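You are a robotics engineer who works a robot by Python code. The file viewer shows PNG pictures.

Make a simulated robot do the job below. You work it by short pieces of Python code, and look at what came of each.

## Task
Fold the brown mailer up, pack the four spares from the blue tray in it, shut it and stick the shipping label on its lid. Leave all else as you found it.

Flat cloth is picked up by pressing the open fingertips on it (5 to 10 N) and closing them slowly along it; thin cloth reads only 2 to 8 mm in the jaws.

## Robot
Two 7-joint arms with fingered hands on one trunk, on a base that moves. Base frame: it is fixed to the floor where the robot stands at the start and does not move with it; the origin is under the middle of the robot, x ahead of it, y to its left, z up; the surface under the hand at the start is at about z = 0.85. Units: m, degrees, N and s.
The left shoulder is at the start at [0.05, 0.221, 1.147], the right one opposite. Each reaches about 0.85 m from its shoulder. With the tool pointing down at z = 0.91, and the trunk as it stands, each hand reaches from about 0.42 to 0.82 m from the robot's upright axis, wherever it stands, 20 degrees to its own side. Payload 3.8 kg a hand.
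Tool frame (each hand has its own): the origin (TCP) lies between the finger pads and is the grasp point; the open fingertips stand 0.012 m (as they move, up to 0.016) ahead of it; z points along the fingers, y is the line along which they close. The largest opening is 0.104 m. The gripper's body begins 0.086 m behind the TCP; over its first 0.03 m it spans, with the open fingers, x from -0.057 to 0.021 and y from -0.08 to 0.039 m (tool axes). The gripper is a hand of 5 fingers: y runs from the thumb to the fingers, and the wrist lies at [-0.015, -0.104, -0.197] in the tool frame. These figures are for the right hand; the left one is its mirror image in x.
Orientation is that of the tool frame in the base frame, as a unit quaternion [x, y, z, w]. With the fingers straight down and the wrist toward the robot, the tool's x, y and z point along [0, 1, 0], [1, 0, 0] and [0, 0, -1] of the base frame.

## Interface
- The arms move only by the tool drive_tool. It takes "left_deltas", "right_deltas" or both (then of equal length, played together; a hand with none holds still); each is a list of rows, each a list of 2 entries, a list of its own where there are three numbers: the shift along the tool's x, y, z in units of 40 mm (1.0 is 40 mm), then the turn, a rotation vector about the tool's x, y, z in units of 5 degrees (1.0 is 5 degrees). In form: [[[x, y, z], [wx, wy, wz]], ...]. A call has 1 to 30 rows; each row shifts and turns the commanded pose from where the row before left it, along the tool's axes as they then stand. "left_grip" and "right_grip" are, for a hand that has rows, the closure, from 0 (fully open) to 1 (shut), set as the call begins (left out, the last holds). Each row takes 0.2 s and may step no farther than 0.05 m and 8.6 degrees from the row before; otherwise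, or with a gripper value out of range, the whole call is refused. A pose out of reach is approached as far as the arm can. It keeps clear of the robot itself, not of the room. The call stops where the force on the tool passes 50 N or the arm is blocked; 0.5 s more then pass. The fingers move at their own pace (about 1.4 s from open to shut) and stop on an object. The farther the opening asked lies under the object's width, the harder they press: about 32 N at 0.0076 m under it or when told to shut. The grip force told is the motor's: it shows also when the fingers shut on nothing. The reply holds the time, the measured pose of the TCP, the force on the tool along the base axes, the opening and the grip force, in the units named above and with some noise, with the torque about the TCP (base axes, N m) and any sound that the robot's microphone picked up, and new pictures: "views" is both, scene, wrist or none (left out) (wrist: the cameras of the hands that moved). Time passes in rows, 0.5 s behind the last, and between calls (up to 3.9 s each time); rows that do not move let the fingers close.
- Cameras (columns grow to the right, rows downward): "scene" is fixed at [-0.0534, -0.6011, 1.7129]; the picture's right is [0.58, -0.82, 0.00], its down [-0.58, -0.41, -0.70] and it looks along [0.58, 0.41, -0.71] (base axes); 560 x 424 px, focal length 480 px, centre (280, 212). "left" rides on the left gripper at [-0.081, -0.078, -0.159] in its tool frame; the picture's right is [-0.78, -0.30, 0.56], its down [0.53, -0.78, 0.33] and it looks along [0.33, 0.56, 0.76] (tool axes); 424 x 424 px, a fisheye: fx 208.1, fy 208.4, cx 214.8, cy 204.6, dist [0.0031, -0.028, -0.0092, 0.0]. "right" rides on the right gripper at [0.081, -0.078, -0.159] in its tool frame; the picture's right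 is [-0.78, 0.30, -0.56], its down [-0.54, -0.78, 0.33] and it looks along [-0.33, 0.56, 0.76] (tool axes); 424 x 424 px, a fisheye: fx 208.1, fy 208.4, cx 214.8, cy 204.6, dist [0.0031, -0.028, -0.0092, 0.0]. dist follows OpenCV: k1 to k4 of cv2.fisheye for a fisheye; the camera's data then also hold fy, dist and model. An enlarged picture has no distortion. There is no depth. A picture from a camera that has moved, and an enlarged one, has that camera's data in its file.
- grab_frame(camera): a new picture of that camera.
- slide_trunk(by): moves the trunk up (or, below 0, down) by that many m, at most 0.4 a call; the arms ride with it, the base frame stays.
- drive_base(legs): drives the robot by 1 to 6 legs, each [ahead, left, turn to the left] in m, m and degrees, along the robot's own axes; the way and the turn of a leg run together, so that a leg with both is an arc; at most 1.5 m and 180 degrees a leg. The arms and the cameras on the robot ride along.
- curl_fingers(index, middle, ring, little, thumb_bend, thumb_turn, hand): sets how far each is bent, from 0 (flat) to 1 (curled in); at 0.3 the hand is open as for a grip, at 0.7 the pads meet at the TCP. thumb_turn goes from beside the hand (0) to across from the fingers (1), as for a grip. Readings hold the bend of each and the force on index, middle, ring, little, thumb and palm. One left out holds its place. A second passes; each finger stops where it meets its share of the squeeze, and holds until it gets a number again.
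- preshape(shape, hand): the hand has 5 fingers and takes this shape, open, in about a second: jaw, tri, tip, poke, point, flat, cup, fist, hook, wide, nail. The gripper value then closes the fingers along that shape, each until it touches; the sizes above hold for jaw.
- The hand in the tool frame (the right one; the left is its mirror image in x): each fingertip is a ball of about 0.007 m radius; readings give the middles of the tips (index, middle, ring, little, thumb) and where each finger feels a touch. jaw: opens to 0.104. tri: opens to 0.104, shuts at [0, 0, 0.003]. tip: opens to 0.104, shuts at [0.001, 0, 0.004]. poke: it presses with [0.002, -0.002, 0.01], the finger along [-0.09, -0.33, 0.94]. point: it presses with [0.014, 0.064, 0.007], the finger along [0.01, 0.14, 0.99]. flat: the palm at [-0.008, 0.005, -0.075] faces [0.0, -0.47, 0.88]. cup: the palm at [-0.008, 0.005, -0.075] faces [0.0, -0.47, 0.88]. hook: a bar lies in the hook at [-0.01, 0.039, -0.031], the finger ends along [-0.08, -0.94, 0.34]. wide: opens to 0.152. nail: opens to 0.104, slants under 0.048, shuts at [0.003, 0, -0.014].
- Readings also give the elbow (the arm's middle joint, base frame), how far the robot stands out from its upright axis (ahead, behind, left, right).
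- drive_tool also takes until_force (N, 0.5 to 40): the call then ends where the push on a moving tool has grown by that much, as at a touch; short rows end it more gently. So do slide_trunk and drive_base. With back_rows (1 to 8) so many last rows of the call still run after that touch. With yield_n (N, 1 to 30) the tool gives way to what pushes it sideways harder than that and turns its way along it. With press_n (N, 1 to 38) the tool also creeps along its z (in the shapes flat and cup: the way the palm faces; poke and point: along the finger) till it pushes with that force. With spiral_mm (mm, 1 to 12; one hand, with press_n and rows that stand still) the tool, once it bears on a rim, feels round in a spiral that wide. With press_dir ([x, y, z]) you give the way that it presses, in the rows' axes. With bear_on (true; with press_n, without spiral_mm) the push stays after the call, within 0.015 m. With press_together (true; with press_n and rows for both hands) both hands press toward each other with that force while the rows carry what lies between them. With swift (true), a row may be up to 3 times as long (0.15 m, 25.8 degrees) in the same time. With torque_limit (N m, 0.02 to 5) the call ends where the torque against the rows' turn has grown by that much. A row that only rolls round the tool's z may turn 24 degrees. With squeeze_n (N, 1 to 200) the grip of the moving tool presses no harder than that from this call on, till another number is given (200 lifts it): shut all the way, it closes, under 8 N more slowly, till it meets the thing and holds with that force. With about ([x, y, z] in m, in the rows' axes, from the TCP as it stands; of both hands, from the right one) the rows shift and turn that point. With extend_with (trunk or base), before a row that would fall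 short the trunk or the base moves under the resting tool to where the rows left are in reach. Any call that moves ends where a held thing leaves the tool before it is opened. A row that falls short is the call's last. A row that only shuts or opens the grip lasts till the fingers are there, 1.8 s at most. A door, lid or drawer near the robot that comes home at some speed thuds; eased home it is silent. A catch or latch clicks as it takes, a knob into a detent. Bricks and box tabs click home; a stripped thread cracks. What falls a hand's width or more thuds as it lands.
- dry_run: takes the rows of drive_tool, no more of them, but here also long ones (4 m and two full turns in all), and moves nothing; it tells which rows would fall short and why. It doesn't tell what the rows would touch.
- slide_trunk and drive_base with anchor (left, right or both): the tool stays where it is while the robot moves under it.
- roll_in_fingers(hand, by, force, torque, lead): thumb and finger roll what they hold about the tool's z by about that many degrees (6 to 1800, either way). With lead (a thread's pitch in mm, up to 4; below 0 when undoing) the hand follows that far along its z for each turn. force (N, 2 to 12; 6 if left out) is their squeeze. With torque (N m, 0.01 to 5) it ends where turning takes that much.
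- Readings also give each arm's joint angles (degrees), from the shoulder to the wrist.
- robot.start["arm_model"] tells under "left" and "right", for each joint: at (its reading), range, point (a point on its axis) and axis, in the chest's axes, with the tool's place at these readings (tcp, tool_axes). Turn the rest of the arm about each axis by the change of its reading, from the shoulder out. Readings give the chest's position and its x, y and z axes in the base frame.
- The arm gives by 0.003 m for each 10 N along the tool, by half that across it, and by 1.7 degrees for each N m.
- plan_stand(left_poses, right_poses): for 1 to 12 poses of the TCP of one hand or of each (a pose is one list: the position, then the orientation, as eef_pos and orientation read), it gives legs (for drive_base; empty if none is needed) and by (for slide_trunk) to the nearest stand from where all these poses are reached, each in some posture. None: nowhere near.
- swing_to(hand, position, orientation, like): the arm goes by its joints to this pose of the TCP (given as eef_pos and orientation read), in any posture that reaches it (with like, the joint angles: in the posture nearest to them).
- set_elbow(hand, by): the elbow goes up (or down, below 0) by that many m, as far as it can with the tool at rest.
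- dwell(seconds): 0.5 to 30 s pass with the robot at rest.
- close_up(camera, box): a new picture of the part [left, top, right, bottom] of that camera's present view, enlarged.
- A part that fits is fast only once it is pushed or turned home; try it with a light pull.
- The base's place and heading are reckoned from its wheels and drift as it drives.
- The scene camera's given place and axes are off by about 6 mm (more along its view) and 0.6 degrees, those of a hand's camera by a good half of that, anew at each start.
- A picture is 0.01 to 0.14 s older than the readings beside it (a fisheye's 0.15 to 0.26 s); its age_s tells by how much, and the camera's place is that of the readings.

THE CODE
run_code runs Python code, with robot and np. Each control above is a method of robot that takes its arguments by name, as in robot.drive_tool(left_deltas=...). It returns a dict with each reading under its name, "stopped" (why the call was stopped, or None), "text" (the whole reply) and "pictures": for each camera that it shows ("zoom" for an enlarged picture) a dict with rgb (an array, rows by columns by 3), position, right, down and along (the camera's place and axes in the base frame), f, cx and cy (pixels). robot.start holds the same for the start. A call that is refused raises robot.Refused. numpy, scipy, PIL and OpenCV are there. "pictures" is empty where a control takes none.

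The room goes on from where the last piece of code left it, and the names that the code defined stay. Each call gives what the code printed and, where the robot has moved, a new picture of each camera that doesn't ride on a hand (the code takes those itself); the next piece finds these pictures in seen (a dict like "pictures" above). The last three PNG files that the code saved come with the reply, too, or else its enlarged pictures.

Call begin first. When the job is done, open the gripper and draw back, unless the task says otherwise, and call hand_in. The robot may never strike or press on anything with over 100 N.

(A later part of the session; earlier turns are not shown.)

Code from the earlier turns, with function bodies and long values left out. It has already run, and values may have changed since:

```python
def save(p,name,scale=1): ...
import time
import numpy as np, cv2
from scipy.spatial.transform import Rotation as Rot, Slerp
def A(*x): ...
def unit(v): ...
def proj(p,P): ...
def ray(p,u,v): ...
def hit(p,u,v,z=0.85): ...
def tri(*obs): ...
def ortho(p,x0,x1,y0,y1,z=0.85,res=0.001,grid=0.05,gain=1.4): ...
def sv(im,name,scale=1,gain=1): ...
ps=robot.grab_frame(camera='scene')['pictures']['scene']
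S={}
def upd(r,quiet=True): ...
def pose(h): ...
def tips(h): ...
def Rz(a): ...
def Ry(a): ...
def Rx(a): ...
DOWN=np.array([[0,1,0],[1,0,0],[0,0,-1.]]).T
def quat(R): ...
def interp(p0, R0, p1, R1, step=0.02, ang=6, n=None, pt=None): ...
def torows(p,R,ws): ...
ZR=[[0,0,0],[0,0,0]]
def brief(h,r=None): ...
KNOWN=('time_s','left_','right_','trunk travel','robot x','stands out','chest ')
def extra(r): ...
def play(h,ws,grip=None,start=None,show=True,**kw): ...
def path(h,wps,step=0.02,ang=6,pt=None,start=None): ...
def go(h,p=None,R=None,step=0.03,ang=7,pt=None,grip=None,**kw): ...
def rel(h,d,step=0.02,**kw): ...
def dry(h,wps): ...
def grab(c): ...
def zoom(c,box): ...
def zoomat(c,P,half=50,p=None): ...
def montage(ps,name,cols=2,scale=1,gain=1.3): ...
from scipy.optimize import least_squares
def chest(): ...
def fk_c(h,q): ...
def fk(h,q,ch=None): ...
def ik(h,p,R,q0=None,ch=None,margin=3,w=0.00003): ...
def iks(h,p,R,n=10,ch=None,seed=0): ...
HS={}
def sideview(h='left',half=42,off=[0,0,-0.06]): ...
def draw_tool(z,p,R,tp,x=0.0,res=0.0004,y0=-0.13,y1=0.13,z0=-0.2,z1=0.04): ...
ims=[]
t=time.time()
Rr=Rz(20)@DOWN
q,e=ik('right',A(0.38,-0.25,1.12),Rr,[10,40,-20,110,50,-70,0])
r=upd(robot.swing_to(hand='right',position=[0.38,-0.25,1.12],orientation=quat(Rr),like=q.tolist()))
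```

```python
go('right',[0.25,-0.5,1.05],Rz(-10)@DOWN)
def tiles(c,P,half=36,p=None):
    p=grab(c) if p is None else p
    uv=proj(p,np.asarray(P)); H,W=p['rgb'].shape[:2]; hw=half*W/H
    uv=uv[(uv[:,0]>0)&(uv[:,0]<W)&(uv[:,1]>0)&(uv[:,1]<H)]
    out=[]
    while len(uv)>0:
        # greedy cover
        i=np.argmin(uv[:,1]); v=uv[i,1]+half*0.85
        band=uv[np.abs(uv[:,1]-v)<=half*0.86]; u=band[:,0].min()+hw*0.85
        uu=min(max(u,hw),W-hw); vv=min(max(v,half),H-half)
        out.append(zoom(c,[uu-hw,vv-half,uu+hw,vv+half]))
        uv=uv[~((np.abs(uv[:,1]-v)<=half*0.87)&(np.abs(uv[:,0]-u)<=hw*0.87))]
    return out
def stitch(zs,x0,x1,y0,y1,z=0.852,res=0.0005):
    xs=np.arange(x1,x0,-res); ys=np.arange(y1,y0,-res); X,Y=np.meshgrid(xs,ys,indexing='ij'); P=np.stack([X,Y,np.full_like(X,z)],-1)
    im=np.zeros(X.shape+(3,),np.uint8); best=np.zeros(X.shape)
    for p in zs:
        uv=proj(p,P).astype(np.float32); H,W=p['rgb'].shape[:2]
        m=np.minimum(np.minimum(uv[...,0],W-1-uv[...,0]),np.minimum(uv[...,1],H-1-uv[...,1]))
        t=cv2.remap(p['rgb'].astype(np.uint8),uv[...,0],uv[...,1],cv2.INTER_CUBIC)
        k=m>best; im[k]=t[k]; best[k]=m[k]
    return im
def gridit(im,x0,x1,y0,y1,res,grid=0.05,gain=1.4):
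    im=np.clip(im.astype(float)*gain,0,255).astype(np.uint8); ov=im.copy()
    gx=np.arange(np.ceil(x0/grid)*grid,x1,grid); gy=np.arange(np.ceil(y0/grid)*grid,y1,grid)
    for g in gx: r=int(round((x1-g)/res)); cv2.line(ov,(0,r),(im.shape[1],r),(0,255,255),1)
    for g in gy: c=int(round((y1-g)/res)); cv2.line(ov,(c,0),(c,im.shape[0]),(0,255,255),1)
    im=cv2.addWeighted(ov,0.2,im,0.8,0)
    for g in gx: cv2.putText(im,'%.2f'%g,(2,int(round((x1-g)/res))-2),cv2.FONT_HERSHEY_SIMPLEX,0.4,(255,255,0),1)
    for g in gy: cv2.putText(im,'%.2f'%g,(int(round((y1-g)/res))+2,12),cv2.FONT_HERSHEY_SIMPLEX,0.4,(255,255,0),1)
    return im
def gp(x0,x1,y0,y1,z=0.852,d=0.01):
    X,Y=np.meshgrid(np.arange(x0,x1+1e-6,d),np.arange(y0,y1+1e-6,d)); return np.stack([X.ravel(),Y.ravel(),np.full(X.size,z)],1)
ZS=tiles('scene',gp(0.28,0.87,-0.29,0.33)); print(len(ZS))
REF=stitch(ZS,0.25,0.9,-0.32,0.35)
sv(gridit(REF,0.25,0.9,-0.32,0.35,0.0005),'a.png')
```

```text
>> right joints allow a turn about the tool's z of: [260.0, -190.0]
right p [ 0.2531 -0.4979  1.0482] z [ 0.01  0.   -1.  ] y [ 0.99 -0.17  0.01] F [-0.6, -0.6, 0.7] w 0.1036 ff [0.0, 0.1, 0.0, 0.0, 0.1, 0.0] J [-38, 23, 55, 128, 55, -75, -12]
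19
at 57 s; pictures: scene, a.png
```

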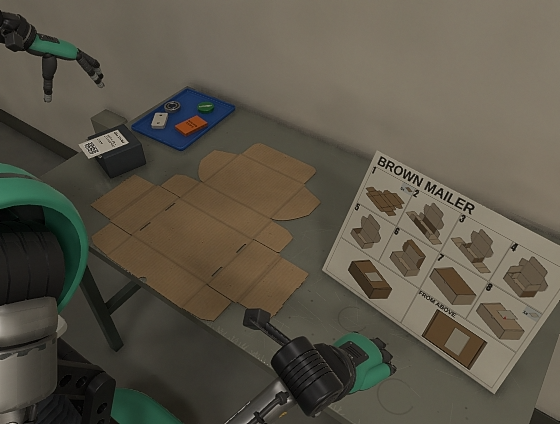

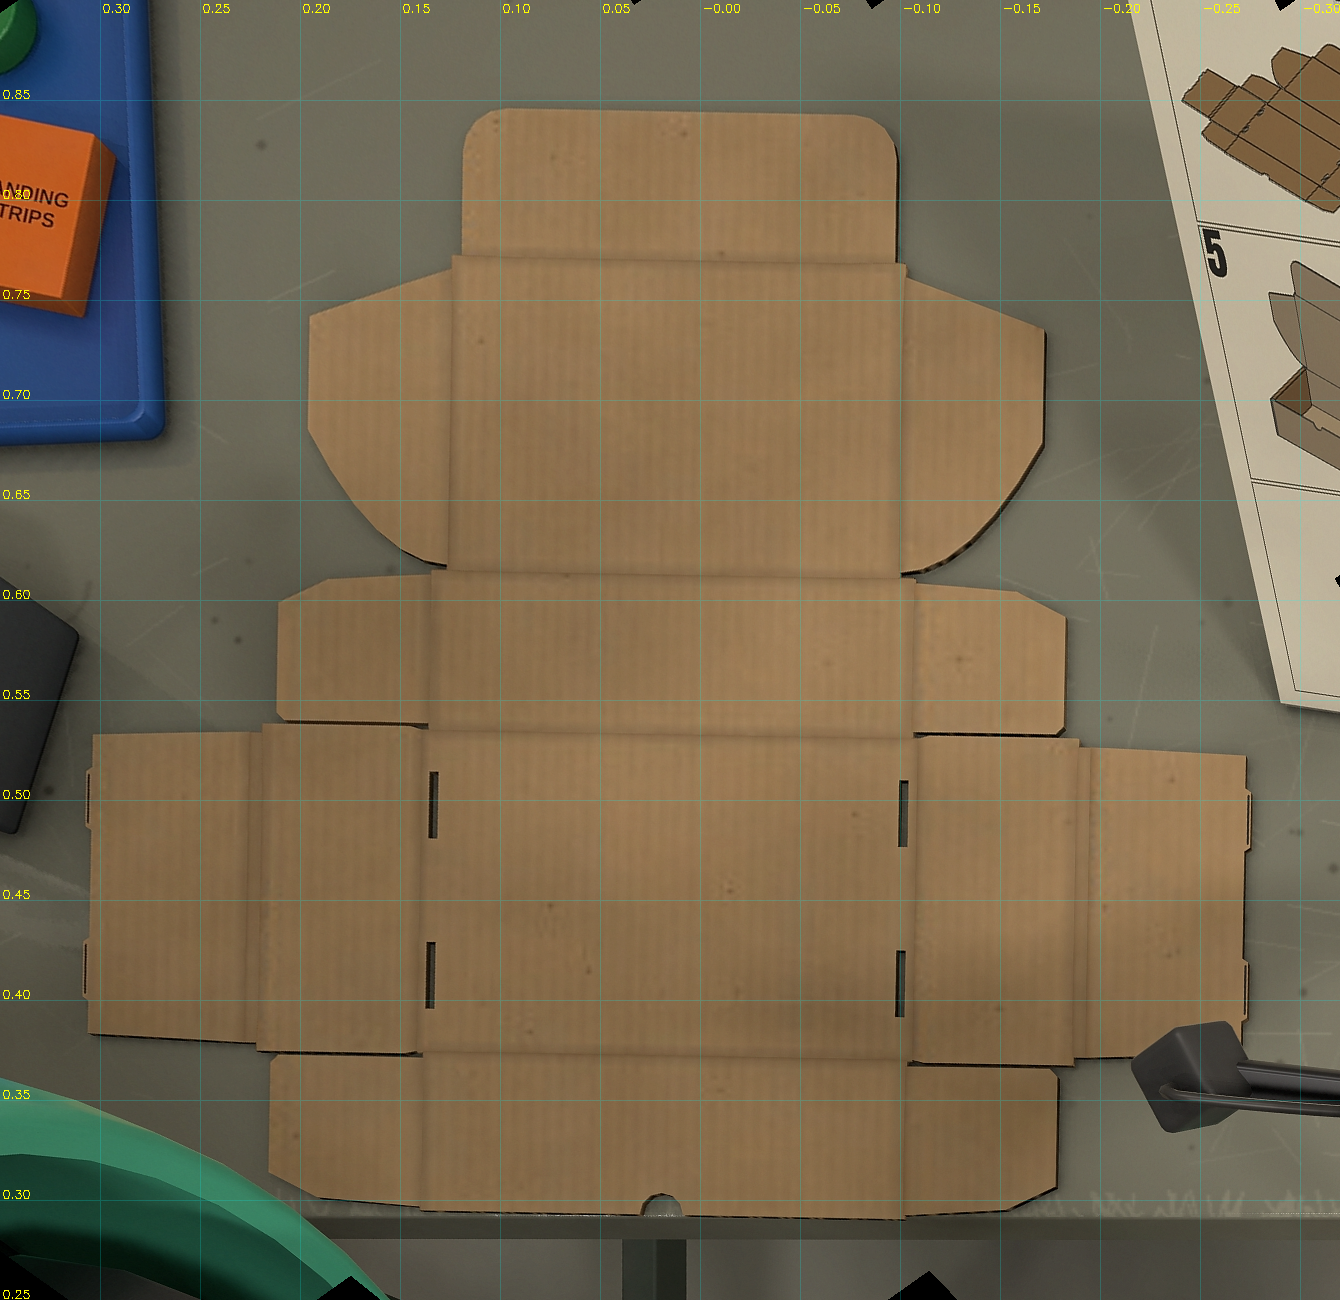

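```python
FE=[(433,805),(430,975),(903,813),(900,983),(93,735),(89,1034),(1246,756),(310,316),(1045,329),(453,257),(906,264),(279,602),(1066,617),(269,1172),(1057,1188),(1078,740),(263,725)]
FP=np.array([[0.9-r*0.0005,0.35-c*0.0005,0.852] for c,r in FE])
def gradim(im):
    im=im.astype(np.float32); g=(im[...,0]-im[...,1]*0.85)/(im[...,1].mean())  # brown vs grey
    l=im.mean(2)/im.mean()
    return cv2.GaussianBlur(np.stack([g*3,l],-1),(0,0),1.2)
def match(zs,i):
    c,r=FE[i]; T=REF[r-36:r+37,c-36:c+37]; P=FP[i]; n=66
    I=stitch(zs,P[0]-(n+0.5)*0.0005,P[0]+n*0.0005,P[1]-(n+0.5)*0.0005,P[1]+n*0.0005)
    if (I.sum(2)==0).mean()>0.15: return None
    M=cv2.matchTemplate(gradim(I),gradim(T),cv2.TM_CCOEFF_NORMED)
    _,mx,_,(a,b)=cv2.minMaxLoc(M)
    if mx<0.8 or a in(0,M.shape[1]-1) or b in (0,M.shape[0]-1): return None
    da=0.5*(M[b,a-1]-M[b,a+1])/(M[b,a-1]-2*M[b,a]+M[b,a+1]); db=0.5*(M[b-1,a]-M[b+1,a])/(M[b-1,a]-2*M[b,a]+M[b+1,a])
    return P-np.array([(b+db-30)*0.0005,(a+da-30)*0.0005,0]),mx
OBS=[]
def collect(h):
    p=grab(h); zs=tiles(h,FP,half=60,p=p); n=0
    for i in range(len(FP)):
        m=match(zs,i)
        if m is not None:
            OBS.append((h,i,np.array(p['position']),np.stack([p['right'],p['down'],p['along']],1),m[0])); n+=1
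    print(h,len(zs),n)
go('right',[0.36,-0.3,1.1],DOWN,show=False)
for p,yaw in [((0.42,-0.17,1.05),0),((0.47,-0.08,1.0),40),((0.45,0.0,1.1),-20),((0.5,-0.05,1.03),75)]:
    go('right',p,Rz(yaw)@DOWN); upd(robot.dwell(seconds=0.5)); collect('right')
go('right',[0.40,-0.28,1.1],Rz(20)@DOWN)
for p,yaw in [((0.42,0.21,1.05),0),((0.47,0.12,1.0),-40),((0.45,0.04,1.1),20),((0.5,0.09,1.03),-75)]:
    go('left',p,Rz(yaw)@DOWN); upd(robot.dwell(seconds=0.5)); collect('left')
go('left',[0.42,0.25,1.1],Rz(-20)@DOWN)
for o in OBS: print(o[0],o[1],np.round((o[4]-FP[o[1]])[:2]*1000,1),end='; ')
```

```text
>> right joints allow a turn about the tool's z of: [40.0, -220.0]
  >> right joints allow a turn about the tool's z of: [70.0, -230.0]
right p [ 0.4212 -0.1705  1.0523] z [ 0.  0. -1.] y [ 1. -0.  0.] F [-0.7, 0.3, -0.4] w 0.1036 ff [0.1, 0.0, 0.0, 0.1, 0.1, 0.0] J [9, 30, -21, 128, 14, -90, 34]
right 4 12
  >> right joints allow a turn about the tool's z of: [110.0, -170.0]
right p [ 0.4681 -0.0784  0.9994] z [ 0.  0. -1.] y [0.76 0.65 0.  ] F [0.2, 0.3, 0.2] w 0.1036 ff [0.0, 0.0, 0.0, 0.0, 0.1, 0.0] J [22, 27, -32, 106, 37, -71, -3]
right 6 12
  >> right joints allow a turn about the tool's z of: [0.0, -240.0]
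right p [ 0.4476 -0.001   1.1024] z [-0.   -0.01 -1.  ] y [ 0.94 -0.34 -0.  ] F [0.8, 0.0, -0.8] w 0.1036 ff [0.0, 0.1, 0.0, 0.0, 0.1, 0.0] J [35, 3, -47, 107, -6, -113, 60]
right 5 13
  >> right joints allow a turn about the tool's z of: [140.0, -80.0]
right p [ 0.5015 -0.0492  1.0285] z [-0.    0.01 -1.  ] y [0.26 0.97 0.01] F [0.2, 0.2, 0.4] w 0.1036 ff [0.1, 0.0, 0.1, 0.0, 0.1, 0.1] J [42, 24, -41, 84, 68, -75, -40]
right 5 13
  >> right joints allow a turn about the tool's z of: [70.0, -200.0]
right p [ 0.3991 -0.2805  1.0987] z [ 0. -0. -1.] y [ 0.94  0.34 -0.  ] F [0.4, -0.3, -0.1] w 0.1036 ff [0.0, 0.0, 0.0, 0.1, 0.0, 0.0] J [-10, 72, 5, 130, 61, -62, 18]
  >> left joints allow a turn about the tool's z of: [220.0, -50.0]
left p [0.4195 0.21   1.0503] z [ 0. -0. -1.] y [1. 0. 0.] F [0.1, 0.0, -0.4] w 0.1019 ff [0.0, 0.0, 0.0, 0.1, 0.1, 0.1] J [6, 39, -16, 129, 22, -84, 34]
left 4 14
  >> left joints allow a turn about the tool's z of: [170.0, -110.0]
left p [0.471  0.1212 1.0015] z [ 0. -0. -1.] y [ 0.77 -0.64  0.  ] F [1.0, 0.5, -0.2] w 0.1019 ff [0.1, 0.1, 0.0, 0.0, 0.0, 0.0] J [22, 34, -30, 106, 44, -69, -4]
left 5 10
  >> left joints allow a turn about the tool's z of: [240.0, -20.0]
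left p [0.4509 0.0416 1.0991] z [ 0.  0. -1.] y [0.94 0.34 0.  ] F [1.2, 0.5, 0.7] w 0.1019 ff [0.1, 0.0, 0.0, 0.1, 0.0, 0.1] J [33, 9, -43, 112, -4, -112, 58]
left 4 14
  >> left joints allow a turn about the tool's z of: [90.0, -150.0]
left p [0.5004 0.0866 1.0289] z [-0. -0. -1.] y [ 0.26 -0.97  0.  ] F [0.4, -0.3, 0.0] w 0.1019 ff [0.0, 0.0, 0.0, 0.0, 0.1, 0.0] J [40, 28, -37, 86, 70, -77, -44]
left 6 14
  >> left joints allow a turn about the tool's z of: [200.0, -70.0]
left p [0.4204 0.2529 1.1022] z [ 0.  0. -1.] y [ 0.94 -0.34  0.  ] F [0.2, -0.3, 0.0] w 0.1019 ff [0.0, 0.0, 0.0, 0.0, 0.1, 0.0] J [7, 60, -8, 127, 54, -72, 17]
right 0 [-9.1  4.6]; right 1 [-8.9  3. ]; right 4 [-10.9   4.3]; right 6 [0.2 1. ]; right 7 [-8.3  7.4]; right 8 [-1.7  4.6]; right 9 [-7.3  9.9]; right 10 [-2.5  6.2]; right 11 [-8.8  5.2]; right 12 [-2.4  4.2]; right 15 [-3.1  4. ]; right 16 [-9.6  4.4]; right 0 [-5.6  4.3]; right 1 [-6.3  2.7]; right 2 [-2.   1.9]; right 3 [-2.5  0.9]; right 4 [-7.6  6. ]; right 5 [-9.2  3.4]; right 6 [ 2.7 -0.6]; right 7 [-3.1  8.4]; right 9 [-2.1  8.6]; right 11 [-5.3  6.2]; right 14 [-2.6 -0.9]; right 16 [-6.5  5.7]; right 0 [-4.5  4.6]; right 1 [-5.2  3.9]; right 2 [-1.4  2.5]; right 4 [-6.3  6.3]; right 7 [-2.7  8.6]; right 8 [1.8 4.4]; right 9 [-1.5  9.2]; right 10 [1.7 6.1]; right 11 [-4.1  6.6]; right 12 [0.8 2.9]; right 13 [ -5.1 -14.3]; right 15 [0.2 2.5]; right 16 [-5.   6.3]; right 0 [-6.7  3. ]; right 1 [-7.6  1.9]; right 2 [-4.   0.8]; right 4 [-8.2  5.4]; right 5 [-10.    3.4]; right 6 [-2.  -0.2]; right 8 [-1.2  2.7]; right 10 [-1.1  4.1]; right 11 [-6.2  5.1]; right 12 [-2.2  1.4]; right 13 [ -5.5 -14.7]; right 15 [-2.9  0.9]; right 16 [-7.2  4.7]; left 0 [-5.1  0.3]; left 1 [-6.7 -0.4]; left 2 [-2.4 -5.2]; left 3 [-4.3 -6.2]; left 4 [-6.6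  3.3]; left 6 [ 1.2 -8.9]; left 7 [-2.4  3.2]; left 8 [ 3.  -4.5]; left 9 [-1.4  2.7]; left 10 [ 2.5 -1.4]; left 11 [-4.6  2.3]; left 12 [ 0.7 -6.4]; left 15 [-0.6 -6.7]; left 16 [-5.6  2.1]; left 0 [-7.   2.1]; left 2 [-4.8 -2.4]; left 3 [-6.3 -3.8]; left 4 [-8.1  5. ]; left 5 [-10.8   4.6]; left 6 [-2.4 -6.9]; left 8 [-1.7 -1. ]; left 10 [-2.   1.1]; left 12 [-3.1 -2.8]; left 15 [-3.7 -3.3]; left 0 [-5.3  0.5]; left 2 [-2.9 -3.6]; left 3 [-4.7 -4.4]; left 5 [-9.   2.4]; left 6 [-0.9 -7.4]; left 7 [-2.3  4.2]; left 8 [ 2.2 -3.4]; left 9 [-1.5  2.3]; left 10 [ 2.4 -1.4]; left 11 [-4.6  2.5]; left 12 [-0.1 -4.6]; left 14 [-6.6 -6.6]; left 15 [-1.4 -4.8]; left 16 [-5.4  2. ]; left 0 [-8.2  4.8]; left 1 [-10.   4.]; left 2 [-6.1  1.7]; left 3 [-7.5 -0.1]; left 4 [-9.7  7.4]; left 5 [-12.    6.8]; left 6 [-4.9  0.1]; left 7 [-7.5  7.4]; left 9 [-7.2  7.3]; left 11 [-8.1  6.5]; left 12 [-5.1  2.4]; left 13 [-10.6 -12.7]; left 15 [-5.6  1.8]; left 16 [-9.   6.3];
at 86 s; pictures: scene, 166_zoom.png, 167_zoom.png, 168_zoom.png
```

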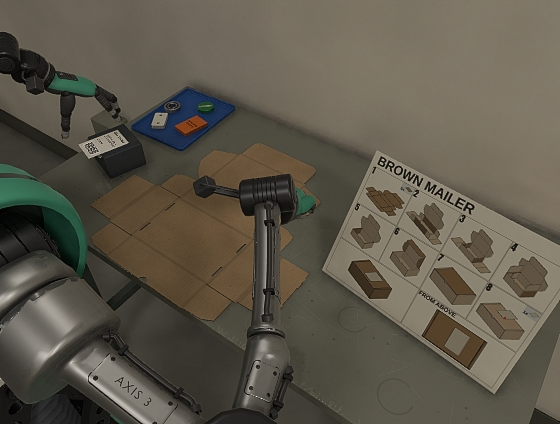

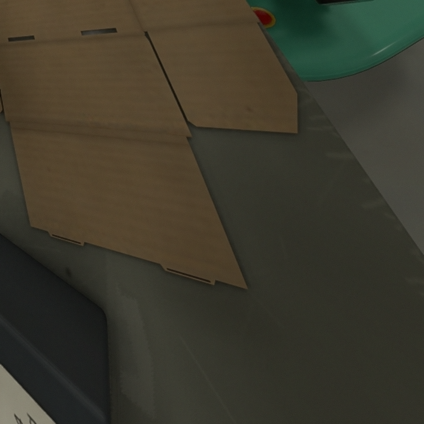

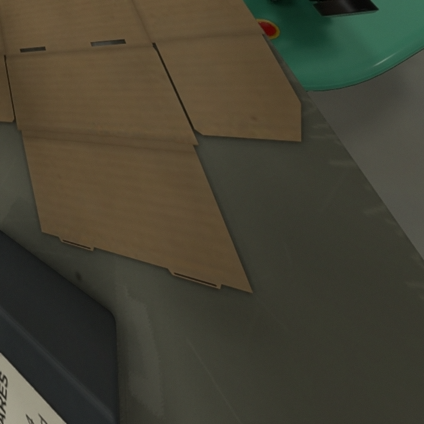

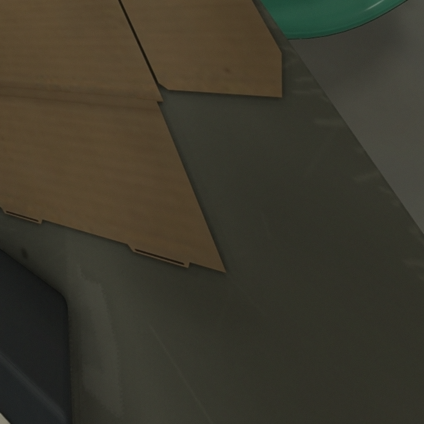

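```python
lib2b=r'''
def extra(r):
    t=[l for l in r['text'].split('\n') if l.strip() and not l.startswith(KNOWN) and 'joints allow a turn' not in l]
    if t: print('  >>',' | '.join(t))
    elif r.get('stopped'): print('  STOPPED',r['stopped'])
def shape(h,s):
    r=upd(robot.preshape(shape=s,hand=h)); extra(r); return r
def curl(h,**k):
    r=upd(robot.curl_fingers(hand=h,**k)); extra(r); return r
def wait(s=0.5):
    return upd(robot.dwell(seconds=s))
def tipgo(h,i,P,R=None,**kw):
    R=pose(h)[1] if R is None else R
    t=np.array(S[h+'_fingertips'][i]); return go(h,np.array(P,float)-R@t,R,pt=t,**kw)
'''
exec(lib2b)
shape('left','poke')
Rl=Rz(-30)@DOWN
tipgo('left',0,[0.45,0.06,0.88],Rl)
r=rel('left',[0,0,-0.035],step=0.002,until_force=2.0)
wait(1); brief('left'); print(tips('left')[0], S['left_fingertips'][0]); print(r['text'])
```

```text
left p [0.4466 0.0655 0.8857] z [-0.   -0.01 -1.  ] y [ 0.87 -0.5   0.  ] F [-0.4, 1.0, 0.3] w 0.0 ff [0.0, 0.1, 0.0, 0.0, 0.1, 0.0] J [16, 27, -42, 97, 22, -54, 13]
  >> stopped in row 13 (left hand): the force on the tool changed by as much as was asked; the commanded pose now lies on the row's line, as far along as the tool got
left p [0.4458 0.0626 0.8628] z [ 0.   -0.01 -1.  ] y [ 0.87 -0.5   0.  ] F [0.9, -0.3, 0.5] w 0.0 ff [1.0, 0.0, 0.1, 0.1, 0.0, 0.0] J [15, 25, -43, 94, 21, -51, 13]
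left p [0.4442 0.0638 0.8635] z [-0.   -0.01 -1.  ] y [ 0.87 -0.5   0.  ] F [0.7, -0.9, 1.3] w 0.0 ff [1.0, 0.1, 0.0, 0.0, 0.1, 0.0] J [15, 26, -43, 94, 21, -51, 13]
[0.4437 0.062  0.8606] [-0.0018, 0.0005, 0.0029]
time_s: 93.8
left_eef_pos: [0.4458, 0.0626, 0.8628]
left_orientation: [0.865, 0.501, -0.001, 0.003]
left_force: [0.9, -0.3, 0.5]
left_wrist_torque: [-0.01, -0.01, 0.0]
left_grip_width: 0.0
left_grip_force: 0.0
left_shape: poke
left_bend: [0.71, 0.93, 0.95, 0.96, 1.0, 1.0]
left_finger forces: [1.0, 0.0, 0.1, 0.1, 0.0, 0.0]
left_fingertips: [[-0.0021, 0.0002, 0.003], [0.0091, -0.0041, -0.047], [0.025, -0.0069, -0.0548], [0.0368, -0.0084, -0.0614], [-0.0062, -0.0024, -0.041]]
left_touch: [[-0.0049, 0.0046, 0.0102], -, -, -, -]
left_joint angles: [15.0, 25.3, -42.6, 93.7, 21.2, -51.3, 12.7]
left_elbow: [0.1035, 0.3282, 1.1012]
right_eef_pos: [0.3983, -0.2816, 1.0978]
right_orientation: [0.576, 0.818, 0.0, 0.001]
right_force: [0.3, -0.5, -0.3]
right_wrist_torque: [0.02, -0.02, 0.0]
right_grip_width: 0.1036
right_grip_force: 0.0
right_shape: jaw
right_bend: [0.3, 0.3, 0.3, 0.3, 0.3, 0.97]
right_finger forces: [0.1, 0.1, 0.0, 0.1, 0.1, 0.0]
right_fingertips: [[0.0071, 0.0578, 0.0031], [-0.0115, 0.0582, 0.0043], [-0.0279, 0.059, -0.0004], [-0.0432, 0.0576, -0.0187], [0.0003, -0.0582, 0.0023]]
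right_joint angles: [-10.3, 71.7, 5.3, 129.6, 61.3, -61.6, 18.2]
right_elbow: [0.0244, -0.5001, 1.2616]
left joints allow a turn about the tool's z of: [120.0, -90.0]
trunk travel left (down, up): [-0.426, 0.031]
robot x, y, heading: [-0.0026, -0.003, -0.3]
stands out: [0.498, 0.316, 0.406, 0.576]
chest position: [-0.0282, -0.0001, 1.3571]
chest axes: [[1.0, 0.0, -0.0034], [0.0, 1.0, 0.0001], [0.0034, -0.0001, 1.0]]
stopped in row 13 (left hand): the force on the tool changed by as much as was asked; the commanded pose now lies on the row's line, as far along as the tool got
at 95 s; pictures: scene
```

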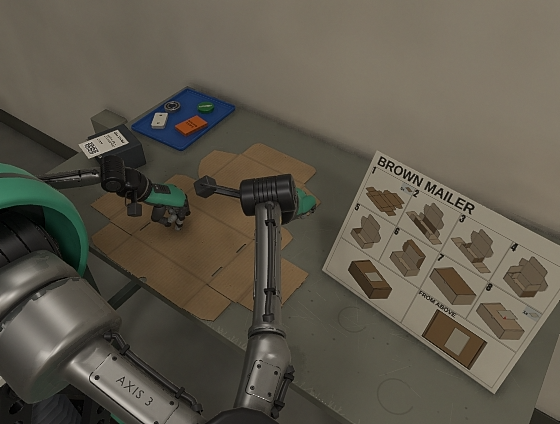

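```python
rel('left',[0,0,0.03])
good=[o for o in OBS if o[1] not in (13,)]
idx=sorted(set(o[1] for o in good))
Rs0=np.stack([ps['right'],ps['down'],ps['along']],1); U,_,Vt=np.linalg.svd(Rs0); 
allobs=good+[('scene',i,np.array(ps['position']),Rs0,FP[i]) for i in idx]
views=sorted(set((o[0],tuple(np.round(o[2],5))) for o in good))
def resid(x):
    cal={c:x[6*k:6*k+6] for k,c in enumerate(['scene','left','right'])}
    zb=x[18]; pts=x[19:19+2*len(idx)].reshape(-1,2); vv=x[19+2*len(idx):].reshape(-1,6); out=[]
    for c,i,o,Rc,Q in allobs:
        d=Rc.T@unit(Q-o); e=cal[c].copy()
        if c!='scene': e=e+vv[views.index((c,tuple(np.round(o,5))))]
        o2=o+Rc@e[:3]; d2=Rc@Rot.from_rotvec(e[3:]).apply(d)
        X=o2+d2*(zb-o2[2])/d2[2]
        out+=list((X[:2]-pts[idx.index(i)])/0.0005)
    for c,s in [('scene',1),('left',0.6),('right',0.6)]:
        out+=list(cal[c][:3]/(0.005*s))+list(cal[c][3:]/(0.009*s))
    out+=[(zb-0.8525)/0.0007]
    out+=list((vv/np.array([0.0007]*3+[0.002]*3)).ravel())
    return np.array(out)
x0=np.r_[np.zeros(18),0.852,FP[idx][:,:2].ravel(),np.zeros(6*len(views))]
sol=least_squares(resid,x0,loss='soft_l1',x_scale=0.001)
x=sol.x; CAL={c:x[6*k:6*k+6] for k,c in enumerate(['scene','left','right'])}
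print(CAL,x[18]); rr=resid(x)[:2*len(allobs)]*0.5; print('rms mm',rr.std(),np.abs(rr).max())
print(x[19+2*len(idx):].reshape(-1,6))
for i,pt in zip(idx,x[19:19+2*len(idx)].reshape(-1,2)): print(i,FE[i],pt)
```

```text
left p [0.4456 0.0634 0.8927] z [-0.   -0.01 -1.  ] y [ 0.87 -0.49  0.  ] F [0.1, 0.9, 0.8] w 0.0 ff [0.0, 0.0, 0.1, 0.1, 0.0, 0.0] J [15, 27, -42, 99, 22, -56, 14]
{'scene': array([ 0.003 , -0.0011, -0.0082, -0.0006, -0.005 , -0.0046]), 'left': array([ 0.0005,  0.0011,  0.0043,  0.002 , -0.0057,  0.0037]), 'right': array([ 0.0015, -0.0002,  0.0013, -0.0034, -0.0005,  0.0058])} 0.8525695858235904
rms mm 0.27827113223946565 1.834941536074719
[[ 0.0003 -0.0001  0.0001  0.0004  0.0006  0.0005]
 [-0.      0.0001 -0.0001 -0.0005 -0.0008 -0.0001]
 [-0.0008 -0.0002 -0.0007  0.0004 -0.0014  0.0009]
 [ 0.0003  0.0002  0.0011 -0.0001  0.0007 -0.0008]
 [ 0.0004 -0.0003  0.0002  0.0007 -0.0001  0.0026]
 [-0.0009  0.0004 -0.0005 -0.0001 -0.0005  0.0016]
 [-0.0001  0.0002  0.0001 -0.0014  0.0006 -0.0012]
 [ 0.0004 -0.0003  0.0002  0.0003 -0.     -0.0017]]
0 (433, 805) [0.4931 0.1366]
1 (430, 975) [0.4075 0.1376]
2 (903, 813) [ 0.4907 -0.1   ]
3 (900, 983) [ 0.4053 -0.0991]
4 (93, 735) [0.5272 0.3078]
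5 (89, 1034) [0.3765 0.309 ]
6 (1246, 756) [ 0.5209 -0.2726]
7 (310, 316) [0.7388 0.2   ]
8 (1045, 329) [ 0.7344 -0.1702]
9 (453, 257) [0.7685 0.1285]
10 (906, 264) [ 0.7669 -0.0996]
11 (279, 602) [0.5949 0.2146]
12 (1066, 617) [ 0.5898 -0.1813]
14 (1057, 1188) [ 0.3026 -0.1784]
15 (1078, 740) [ 0.5279 -0.1873]
16 (263, 725) [0.5327 0.2224]
at 96 s; pictures: scene
```

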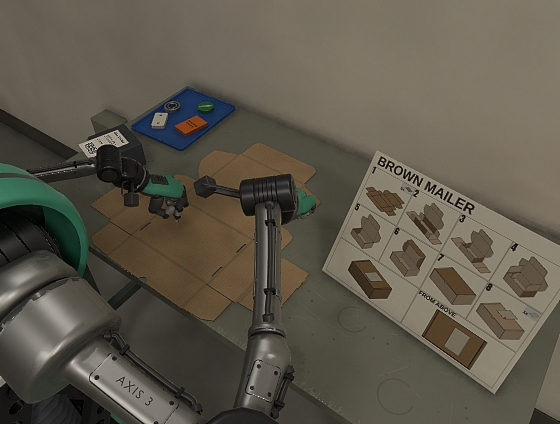

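```python
import pickle; pickle.dump(CAL,open('cal.pkl','wb'))
def fix(p,c):
    p=dict(p); Rc=np.stack([p['right'],p['down'],p['along']],1); e=CAL[c]
    p['position']=np.array(p['position'])+Rc@e[:3]; R2=Rc@Rot.from_rotvec(e[3:]).as_matrix()
    p['right'],p['down'],p['along']=R2.T; return p
def grab(c): return fix(robot.grab_frame(camera=c)['pictures'][c],c)
def zoom(c,box): return fix(robot.close_up(camera=c,box=[int(round(b)) for b in box])['pictures']['zoom'],c)
ps=grab('scene')
ZSf=[fix(z,'scene') for z in ZS]
pts=x[19:19+2*len(idx)].reshape(-1,2)
c0=pts[:4].mean(0); v=(pts[0]+pts[1]-pts[2]-pts[3]); ang=np.degrees(np.arctan2(-v[0],v[1])); print(c0,ang)
def planeview(zs,o,U,V,u0,u1,v0,v1,res=0.0005,grid=0.01,gain=1.4):
    # picture rows run from u1 down to u0, columns from v1 to v0
    us=np.arange(u1,u0,-res); vs=np.arange(v1,v0,-res); X,Y=np.meshgrid(us,vs,indexing='ij'); P=o+X[...,None]*U+Y[...,None]*V
    im=np.zeros(X.shape+(3,),np.uint8); best=np.zeros(X.shape)
    for p in zs:
        uv=proj(p,P).astype(np.float32); H,W=p['rgb'].shape[:2]
        m=np.minimum(np.minimum(uv[...,0],W-1-uv[...,0]),np.minimum(uv[...,1],H-1-uv[...,1]))
        t=cv2.remap(p['rgb'].astype(np.uint8),uv[...,0],uv[...,1],cv2.INTER_CUBIC)
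        k=m>best; im[k]=t[k]; best[k]=m[k]
    return gridit(im,u0,u1,v0,v1,res,grid,gain) if grid else np.clip(im*gain,0,255).astype(np.uint8)
Rb=Rz(ang); ob=A(c0[0],c0[1],0.8525)
sv(planeview(ZSf,ob,Rb[:,0],Rb[:,1],-0.18,0.18,-0.31,-0.05,res=0.00025,grid=0.02),'a.png')
sv(planeview(ZSf,ob,Rb[:,0],Rb[:,1],0.13,0.42,-0.22,0.0,res=0.00025,grid=0.02),'b.png')
```

```text
[0.4491 0.0188] -0.5424965376230899
at 96 s; pictures: a.png, b.png
```

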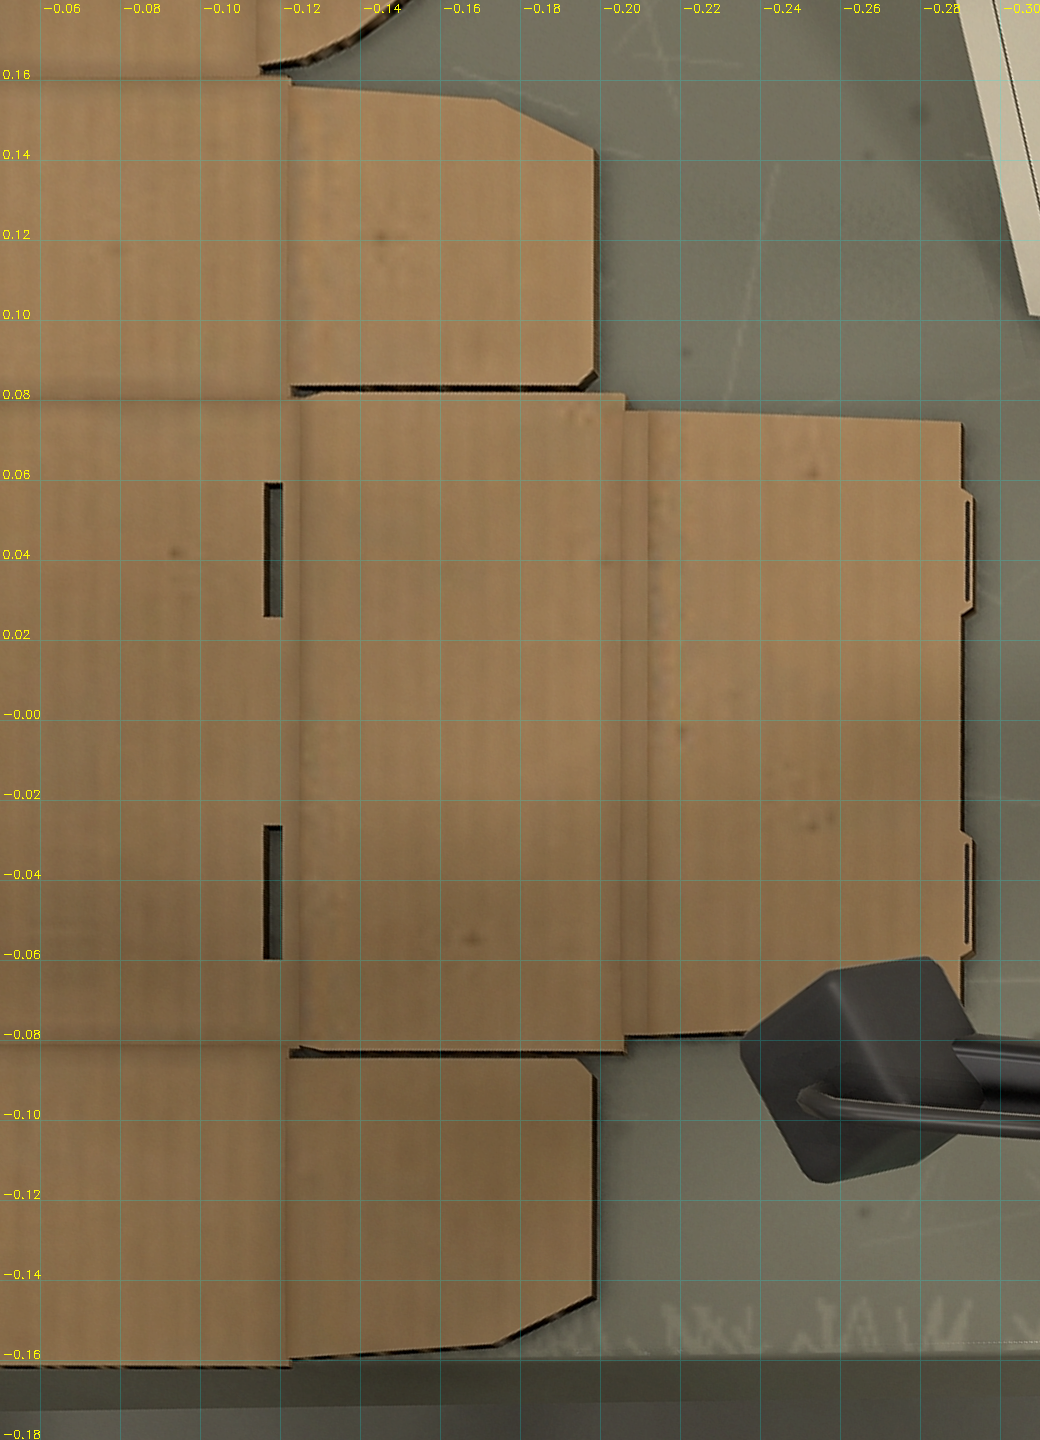

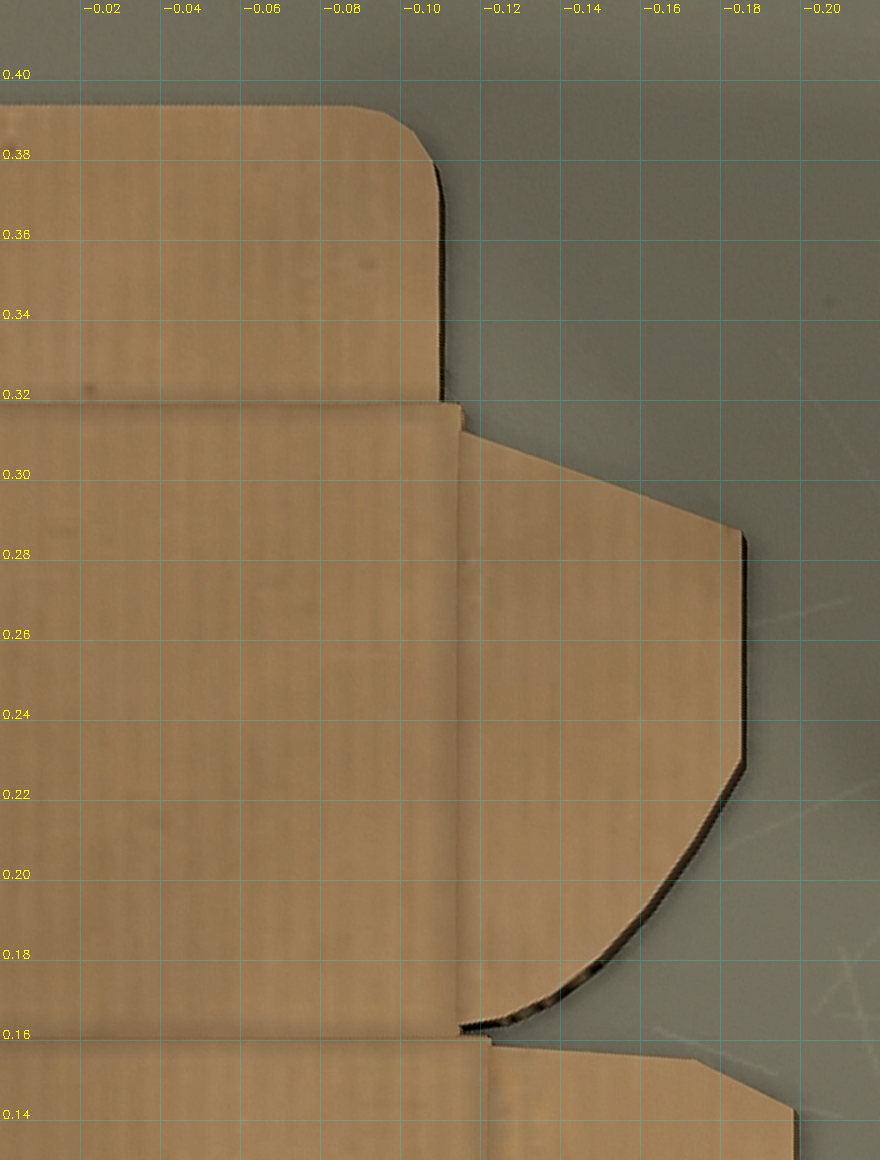

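```python
lib4=r'''
CMD={}
def mpose(h):
    return np.array(S[h+'_eef_pos'],float), Rot.from_quat(S[h+'_orientation']).as_matrix()
def pose(h):
    if h not in CMD: CMD[h]=mpose(h)
    return CMD[h][0].copy(),CMD[h][1].copy()
def blend(h,k):
    p,R=pose(h); pm,Rm=mpose(h); d=Rot.from_matrix(R.T@Rm).as_rotvec()
    CMD[h]=(p+k*(pm-p),R@Rot.from_rotvec(k*d).as_matrix())
def resync(*hs,n=2):
    hs=hs or ('left','right')
    for h in hs: CMD[h]=mpose(h)
    for i in range(n):
        wait(0.5)
        for h in hs: blend(h,1/(i+2))
def tips(h):
    p,R=mpose(h); return p+np.array(S[h+'_fingertips'])@R.T
def brief(h,r=None):
    p,R=mpose(h)
    print(h[0],'p',np.round(p,4),'z',np.round(R[:,2],2),'y',np.round(R[:,1],2),'F',S[h+'_force'],'w',S[h+'_grip_width'],'ff',S[h+'_finger forces'][:5],'J',np.round(S[h+'_joint angles']).astype(int).tolist())
def after(h,w,r,kw):
    if r.get('stopped') or 'press_n' in kw or 'yield_n' in kw or 'extend_with' in kw or 'short' in r['text']:
        CMD[h]=mpose(h); return
    CMD[h]=(w[0].copy(),w[1].copy()); pm,Rm=mpose(h); e=np.linalg.norm(pm-w[0]); ea=np.degrees(Rot.from_matrix(Rm.T@w[1]).magnitude())
    if e>0.008 or ea>3: print('  !! off by',np.round(pm-w[0],4),round(ea,1)); CMD[h]=mpose(h)
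    elif np.linalg.norm(S[h+'_force'])<2.0: blend(h,0.3)
def play(h,ws,grip=None,show=True,**kw):
    r=None; p,R=pose(h); rows=torows(p,R,ws)
    for i in range(0,len(rows),30):
        a={h+'_deltas':rows[i:i+30]}
        if grip is not None: a[h+'_grip']=grip
        r=upd(robot.drive_tool(**a,**kw)); extra(r); after(h,ws[min(i+29,len(ws)-1)],r,kw)
        if r.get('stopped'): break
    if show: brief(h)
    return r
def play2(wl,wr,gl=None,gr=None,show=True,**kw):
    n=max(len(wl),len(wr)); W={'left':list(wl)+[wl[-1]]*(n-len(wl)),'right':list(wr)+[wr[-1]]*(n-len(wr))}
    rows={h:torows(*pose(h),W[h]) for h in W}
    for i in range(0,n,30):
        a={h+'_deltas':rows[h][i:i+30] for h in W}
        if gl is not None: a['left_grip']=gl
        if gr is not None: a['right_grip']=gr
        r=upd(robot.drive_tool(**a,**kw)); extra(r)
        for h in W: after(h,W[h][min(i+29,n-1)],r,kw)
        if r.get('stopped'): break
    if show: brief('left'); brief('right')
    return r
def hold(h,n=3,**kw):
    return play(h,[pose(h)]*n,**kw)
def grip(h,g,n=1,**kw):
    return play(h,[pose(h)]*n,grip=g,**kw)
'''
open('lib4.py','w').write(lib4); exec(lib4)
resync()
go('left',[0.45,0.10,0.92],Rz(-70)@DOWN)
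shape('left','jaw'); grip('left',0.45)
go('left',[0.46,0.07,0.872],Rz(-70)@DOWN)
print(tips('left'))
r=hold('left',6,press_n=6)
print(S['left_touch'])
r=rel('left',[-0.035,0,0],step=0.005,press_n=6,bear_on=True)
sv(ortho(grab('left'),0.2,0.9,-0.35,0.4,z=0.8525),'a.png')
```

```text
l p [0.4505 0.0999 0.9242] z [ 0.  0. -1.] y [ 0.34 -0.94 -0.  ] F [-0.2, 0.1, -0.2] w 0.0 ff [0.0, 0.0, 0.0, 0.1, 0.0] J [29, 36, -46, 91, 68, -59, -41]
l p [0.4502 0.0997 0.9241] z [ 0.  0. -1.] y [ 0.34 -0.94 -0.  ] F [0.3, 0.2, -0.6] w 0.0554 ff [0.1, 0.1, 0.0, 0.0, 0.0] J [29, 36, -46, 91, 68, -59, -41]
l p [0.4589 0.0689 0.8741] z [-0.  0. -1.] y [ 0.34 -0.94 -0.  ] F [1.2, 0.2, 0.6] w 0.0562 ff [0.0, 0.0, 0.0, 0.0, 0.1] J [30, 28, -49, 80, 66, -54, -45]
[[0.4648 0.0338 0.8705]
 [0.4812 0.0383 0.8702]
 [0.4965 0.0438 0.8734]
 [0.5115 0.0472 0.8857]
 [0.4463 0.1029 0.8714]]
l p [0.4598 0.0698 0.8639] z [ 0. -0. -1.] y [ 0.34 -0.94  0.  ] F [-0.9, 0.6, 7.3] w 0.0562 ff [0.0, 2.8, 0.0, 0.0, 3.8] J [30, 28, -49, 78, 66, -53, -47]
[None, [0.0083, 0.0348, 0.0121], None, None, [-0.0042, -0.0409, 0.0118]]
l p [0.4265 0.0692 0.8647] z [ 0.01 -0.   -1.  ] y [ 0.34 -0.94  0.01] F [1.7, -1.3, 6.9] w 0.0568 ff [0.0, 3.8, 0.1, 0.1, 3.6] J [25, 32, -49, 86, 63, -52, -42]
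at 105 s; pictures: scene, a.png
```

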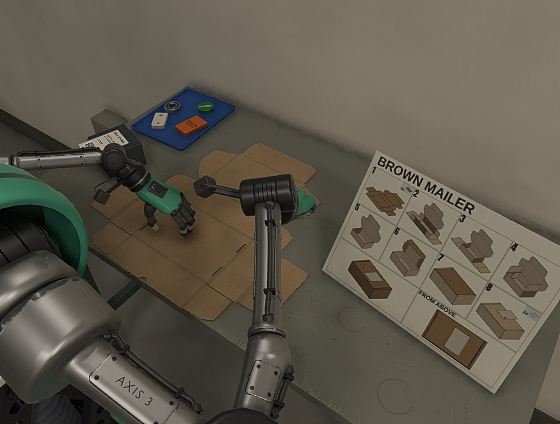

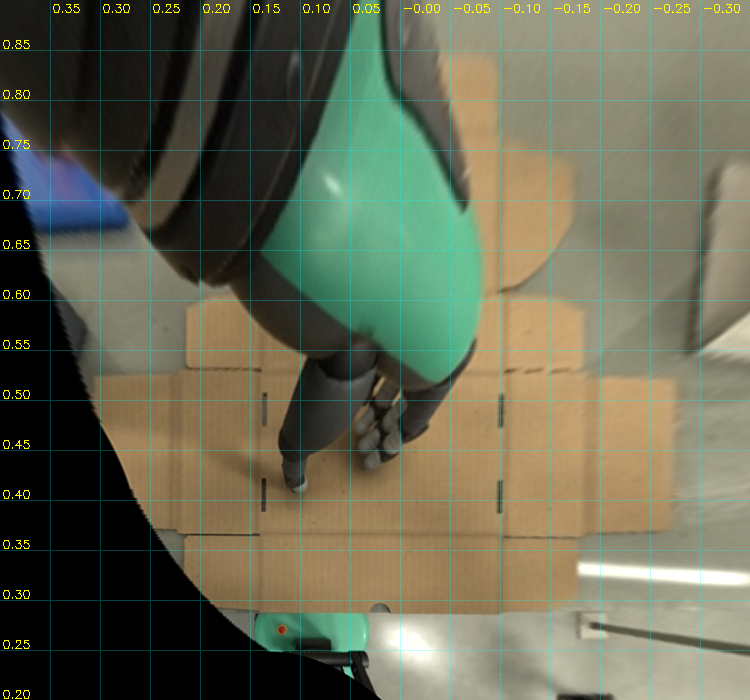

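```python
rel('left',[0,0,0.02],show=False)
shape('left','wide')
go('left',[0.455,0.04,0.862],Rz(-80)@DOWN)
r=hold('left',6,press_n=6)
print(S['left_touch'],S['left_fingertips'])
for i in range(3):
    r=rel('left',[-0.008,0,0],step=0.002,press_n=6,bear_on=True)
sv(ortho(grab('left'),0.2,0.9,-0.35,0.4,z=0.8525),'a.png')
```

```text
l p [0.4521 0.0415 0.8595] z [-0.01  0.   -1.  ] y [ 0.17 -0.99 -0.  ] F [-0.5, 0.7, -0.1] w 0.1514 ff [0.0, 0.0, 0.1, 0.1, 0.0] J [33, 23, -51, 72, 70, -57, -57]
l p [0.4519 0.0407 0.8463] z [-0.01 -0.01 -1.  ] y [ 0.17 -0.98  0.01] F [-0.9, 0.1, 3.7] w 0.1517 ff [0.0, 3.4, 0.0, 0.0, 0.4] J [32, 22, -51, 69, 71, -56, -59]
[None, [0.0116, 0.0882, -0.0066], None, None, [0.0007, -0.0841, -0.0084]] [[-0.0066, 0.0823, -0.0146], [0.0108, 0.084, -0.0141], [0.0283, 0.0829, -0.0173], [0.0463, 0.0772, -0.0371], [0.0, -0.0844, -0.0142]]
l p [0.4452 0.0398 0.845 ] z [-0.01 -0.01 -1.  ] y [ 0.18 -0.98  0.01] F [1.9, 0.9, 4.4] w 0.1517 ff [0.1, 4.1, 0.0, 0.0, 0.7] J [31, 22, -51, 71, 70, -55, -58]
l p [0.4372 0.0395 0.8456] z [-0.   -0.01 -1.  ] y [ 0.18 -0.98  0.01] F [1.9, -0.3, 6.1] w 0.1517 ff [0.0, 5.2, 0.1, 0.0, 1.6] J [30, 24, -51, 73, 70, -55, -57]
l p [0.4302 0.0397 0.8458] z [ 0.   -0.01 -1.  ] y [ 0.18 -0.98  0.01] F [3.4, 0.4, 7.1] w 0.1516 ff [0.1, 5.6, 0.0, 0.0, 0.9] J [29, 25, -51, 76, 69, -54, -56]
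at 113 s; pictures: scene, a.png
```

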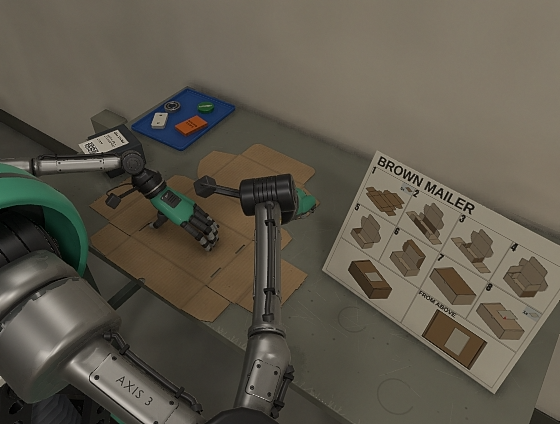

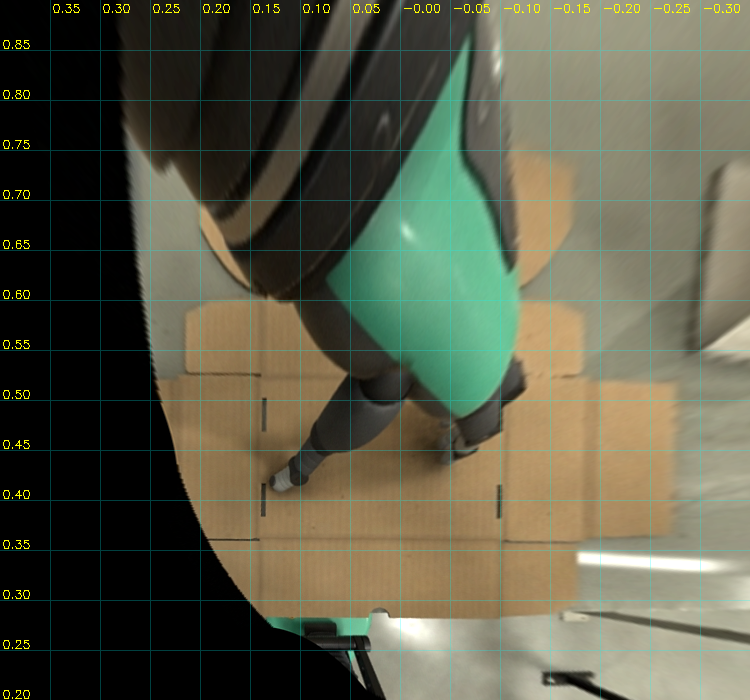

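```python
def OR(yaw=0,pitch=0,roll=0): return Rz(yaw)@Ry(-pitch)@Rx(roll)@DOWN
rel('left',[0,0,0.04],show=False)
curl('left',index=0.15,middle=0.15,ring=0.15,little=0.15,thumb_bend=0.3,thumb_turn=0.0)
print(S['left_fingertips'])
Rl=OR(-60,22)
tipgo('left',1,[0.46,0.02,0.868],Rl); print(tips('left'))
dn=(Rl.T@A(0,0,-1)).tolist()
r=hold('left',6,press_n=5,press_dir=dn)
print(S['left_touch'],S['left_fingertips'])
for i in range(3):
    r=rel('left',[-0.011,0,0],step=0.002,press_n=5,press_dir=dn,bear_on=True)
sv(ortho(grab('scene'),0.2,0.9,-0.35,0.4,z=0.8525),'a.png')
```

```text
[[-0.0076, 0.0799, -0.008], [0.0113, 0.084, -0.0033], [0.0302, 0.08, -0.0089], [0.0473, 0.0681, -0.0272], [-0.0434, -0.0613, -0.006]]
l p [0.4095 0.0835 0.8325] z [ 0.18 -0.32 -0.93] y [ 0.46 -0.81  0.37] F [0.2, 0.7, 0.1] w 0.1433 ff [0.0, 0.0, 0.0, 0.0, 0.0] J [6, 32, -36, 84, 91, -33, -74]
[[0.4364 0.018  0.8683]
 [0.4571 0.022  0.8663]
 [0.4707 0.0363 0.8701]
 [0.4769 0.0601 0.8828]
 [0.2927 0.0845 0.8704]]
l p [0.409  0.0834 0.8226] z [ 0.18 -0.32 -0.93] y [ 0.46 -0.81  0.37] F [0.3, 0.3, 4.6] w 0.1484 ff [0.1, 3.9, 0.0, 0.0, 0.0] J [6, 31, -35, 81, 93, -33, -78]
[None, [0.011, 0.0826, 0.0014], None, None, None] [[-0.0086, 0.0785, -0.0076], [0.0112, 0.084, -0.0043], [0.0302, 0.08, -0.0089], [0.0473, 0.0681, -0.0272], [-0.108, -0.0279, -0.0799]]
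l p [0.4004 0.0806 0.8227] z [ 0.19 -0.33 -0.93] y [ 0.46 -0.81  0.38] F [1.1, -0.8, 4.0] w 0.1484 ff [0.0, 3.9, 0.0, 0.0, 0.0] J [4, 32, -35, 84, 93, -32, -78]
l p [0.3894 0.0824 0.8218] z [ 0.19 -0.32 -0.93] y [ 0.46 -0.81  0.37] F [1.1, -0.5, 3.9] w 0.1485 ff [0.1, 4.0, 0.0, 0.0, 0.1] J [2, 33, -35, 86, 92, -31, -77]
l p [0.3803 0.0826 0.8232] z [ 0.19 -0.33 -0.92] y [ 0.46 -0.8   0.38] F [2.4, 0.7, 7.1] w 0.1474 ff [0.3, 6.9, 0.0, 0.1, 0.0] J [0, 33, -34, 87, 92, -30, -77]
at 124 s; pictures: scene, a.png
```

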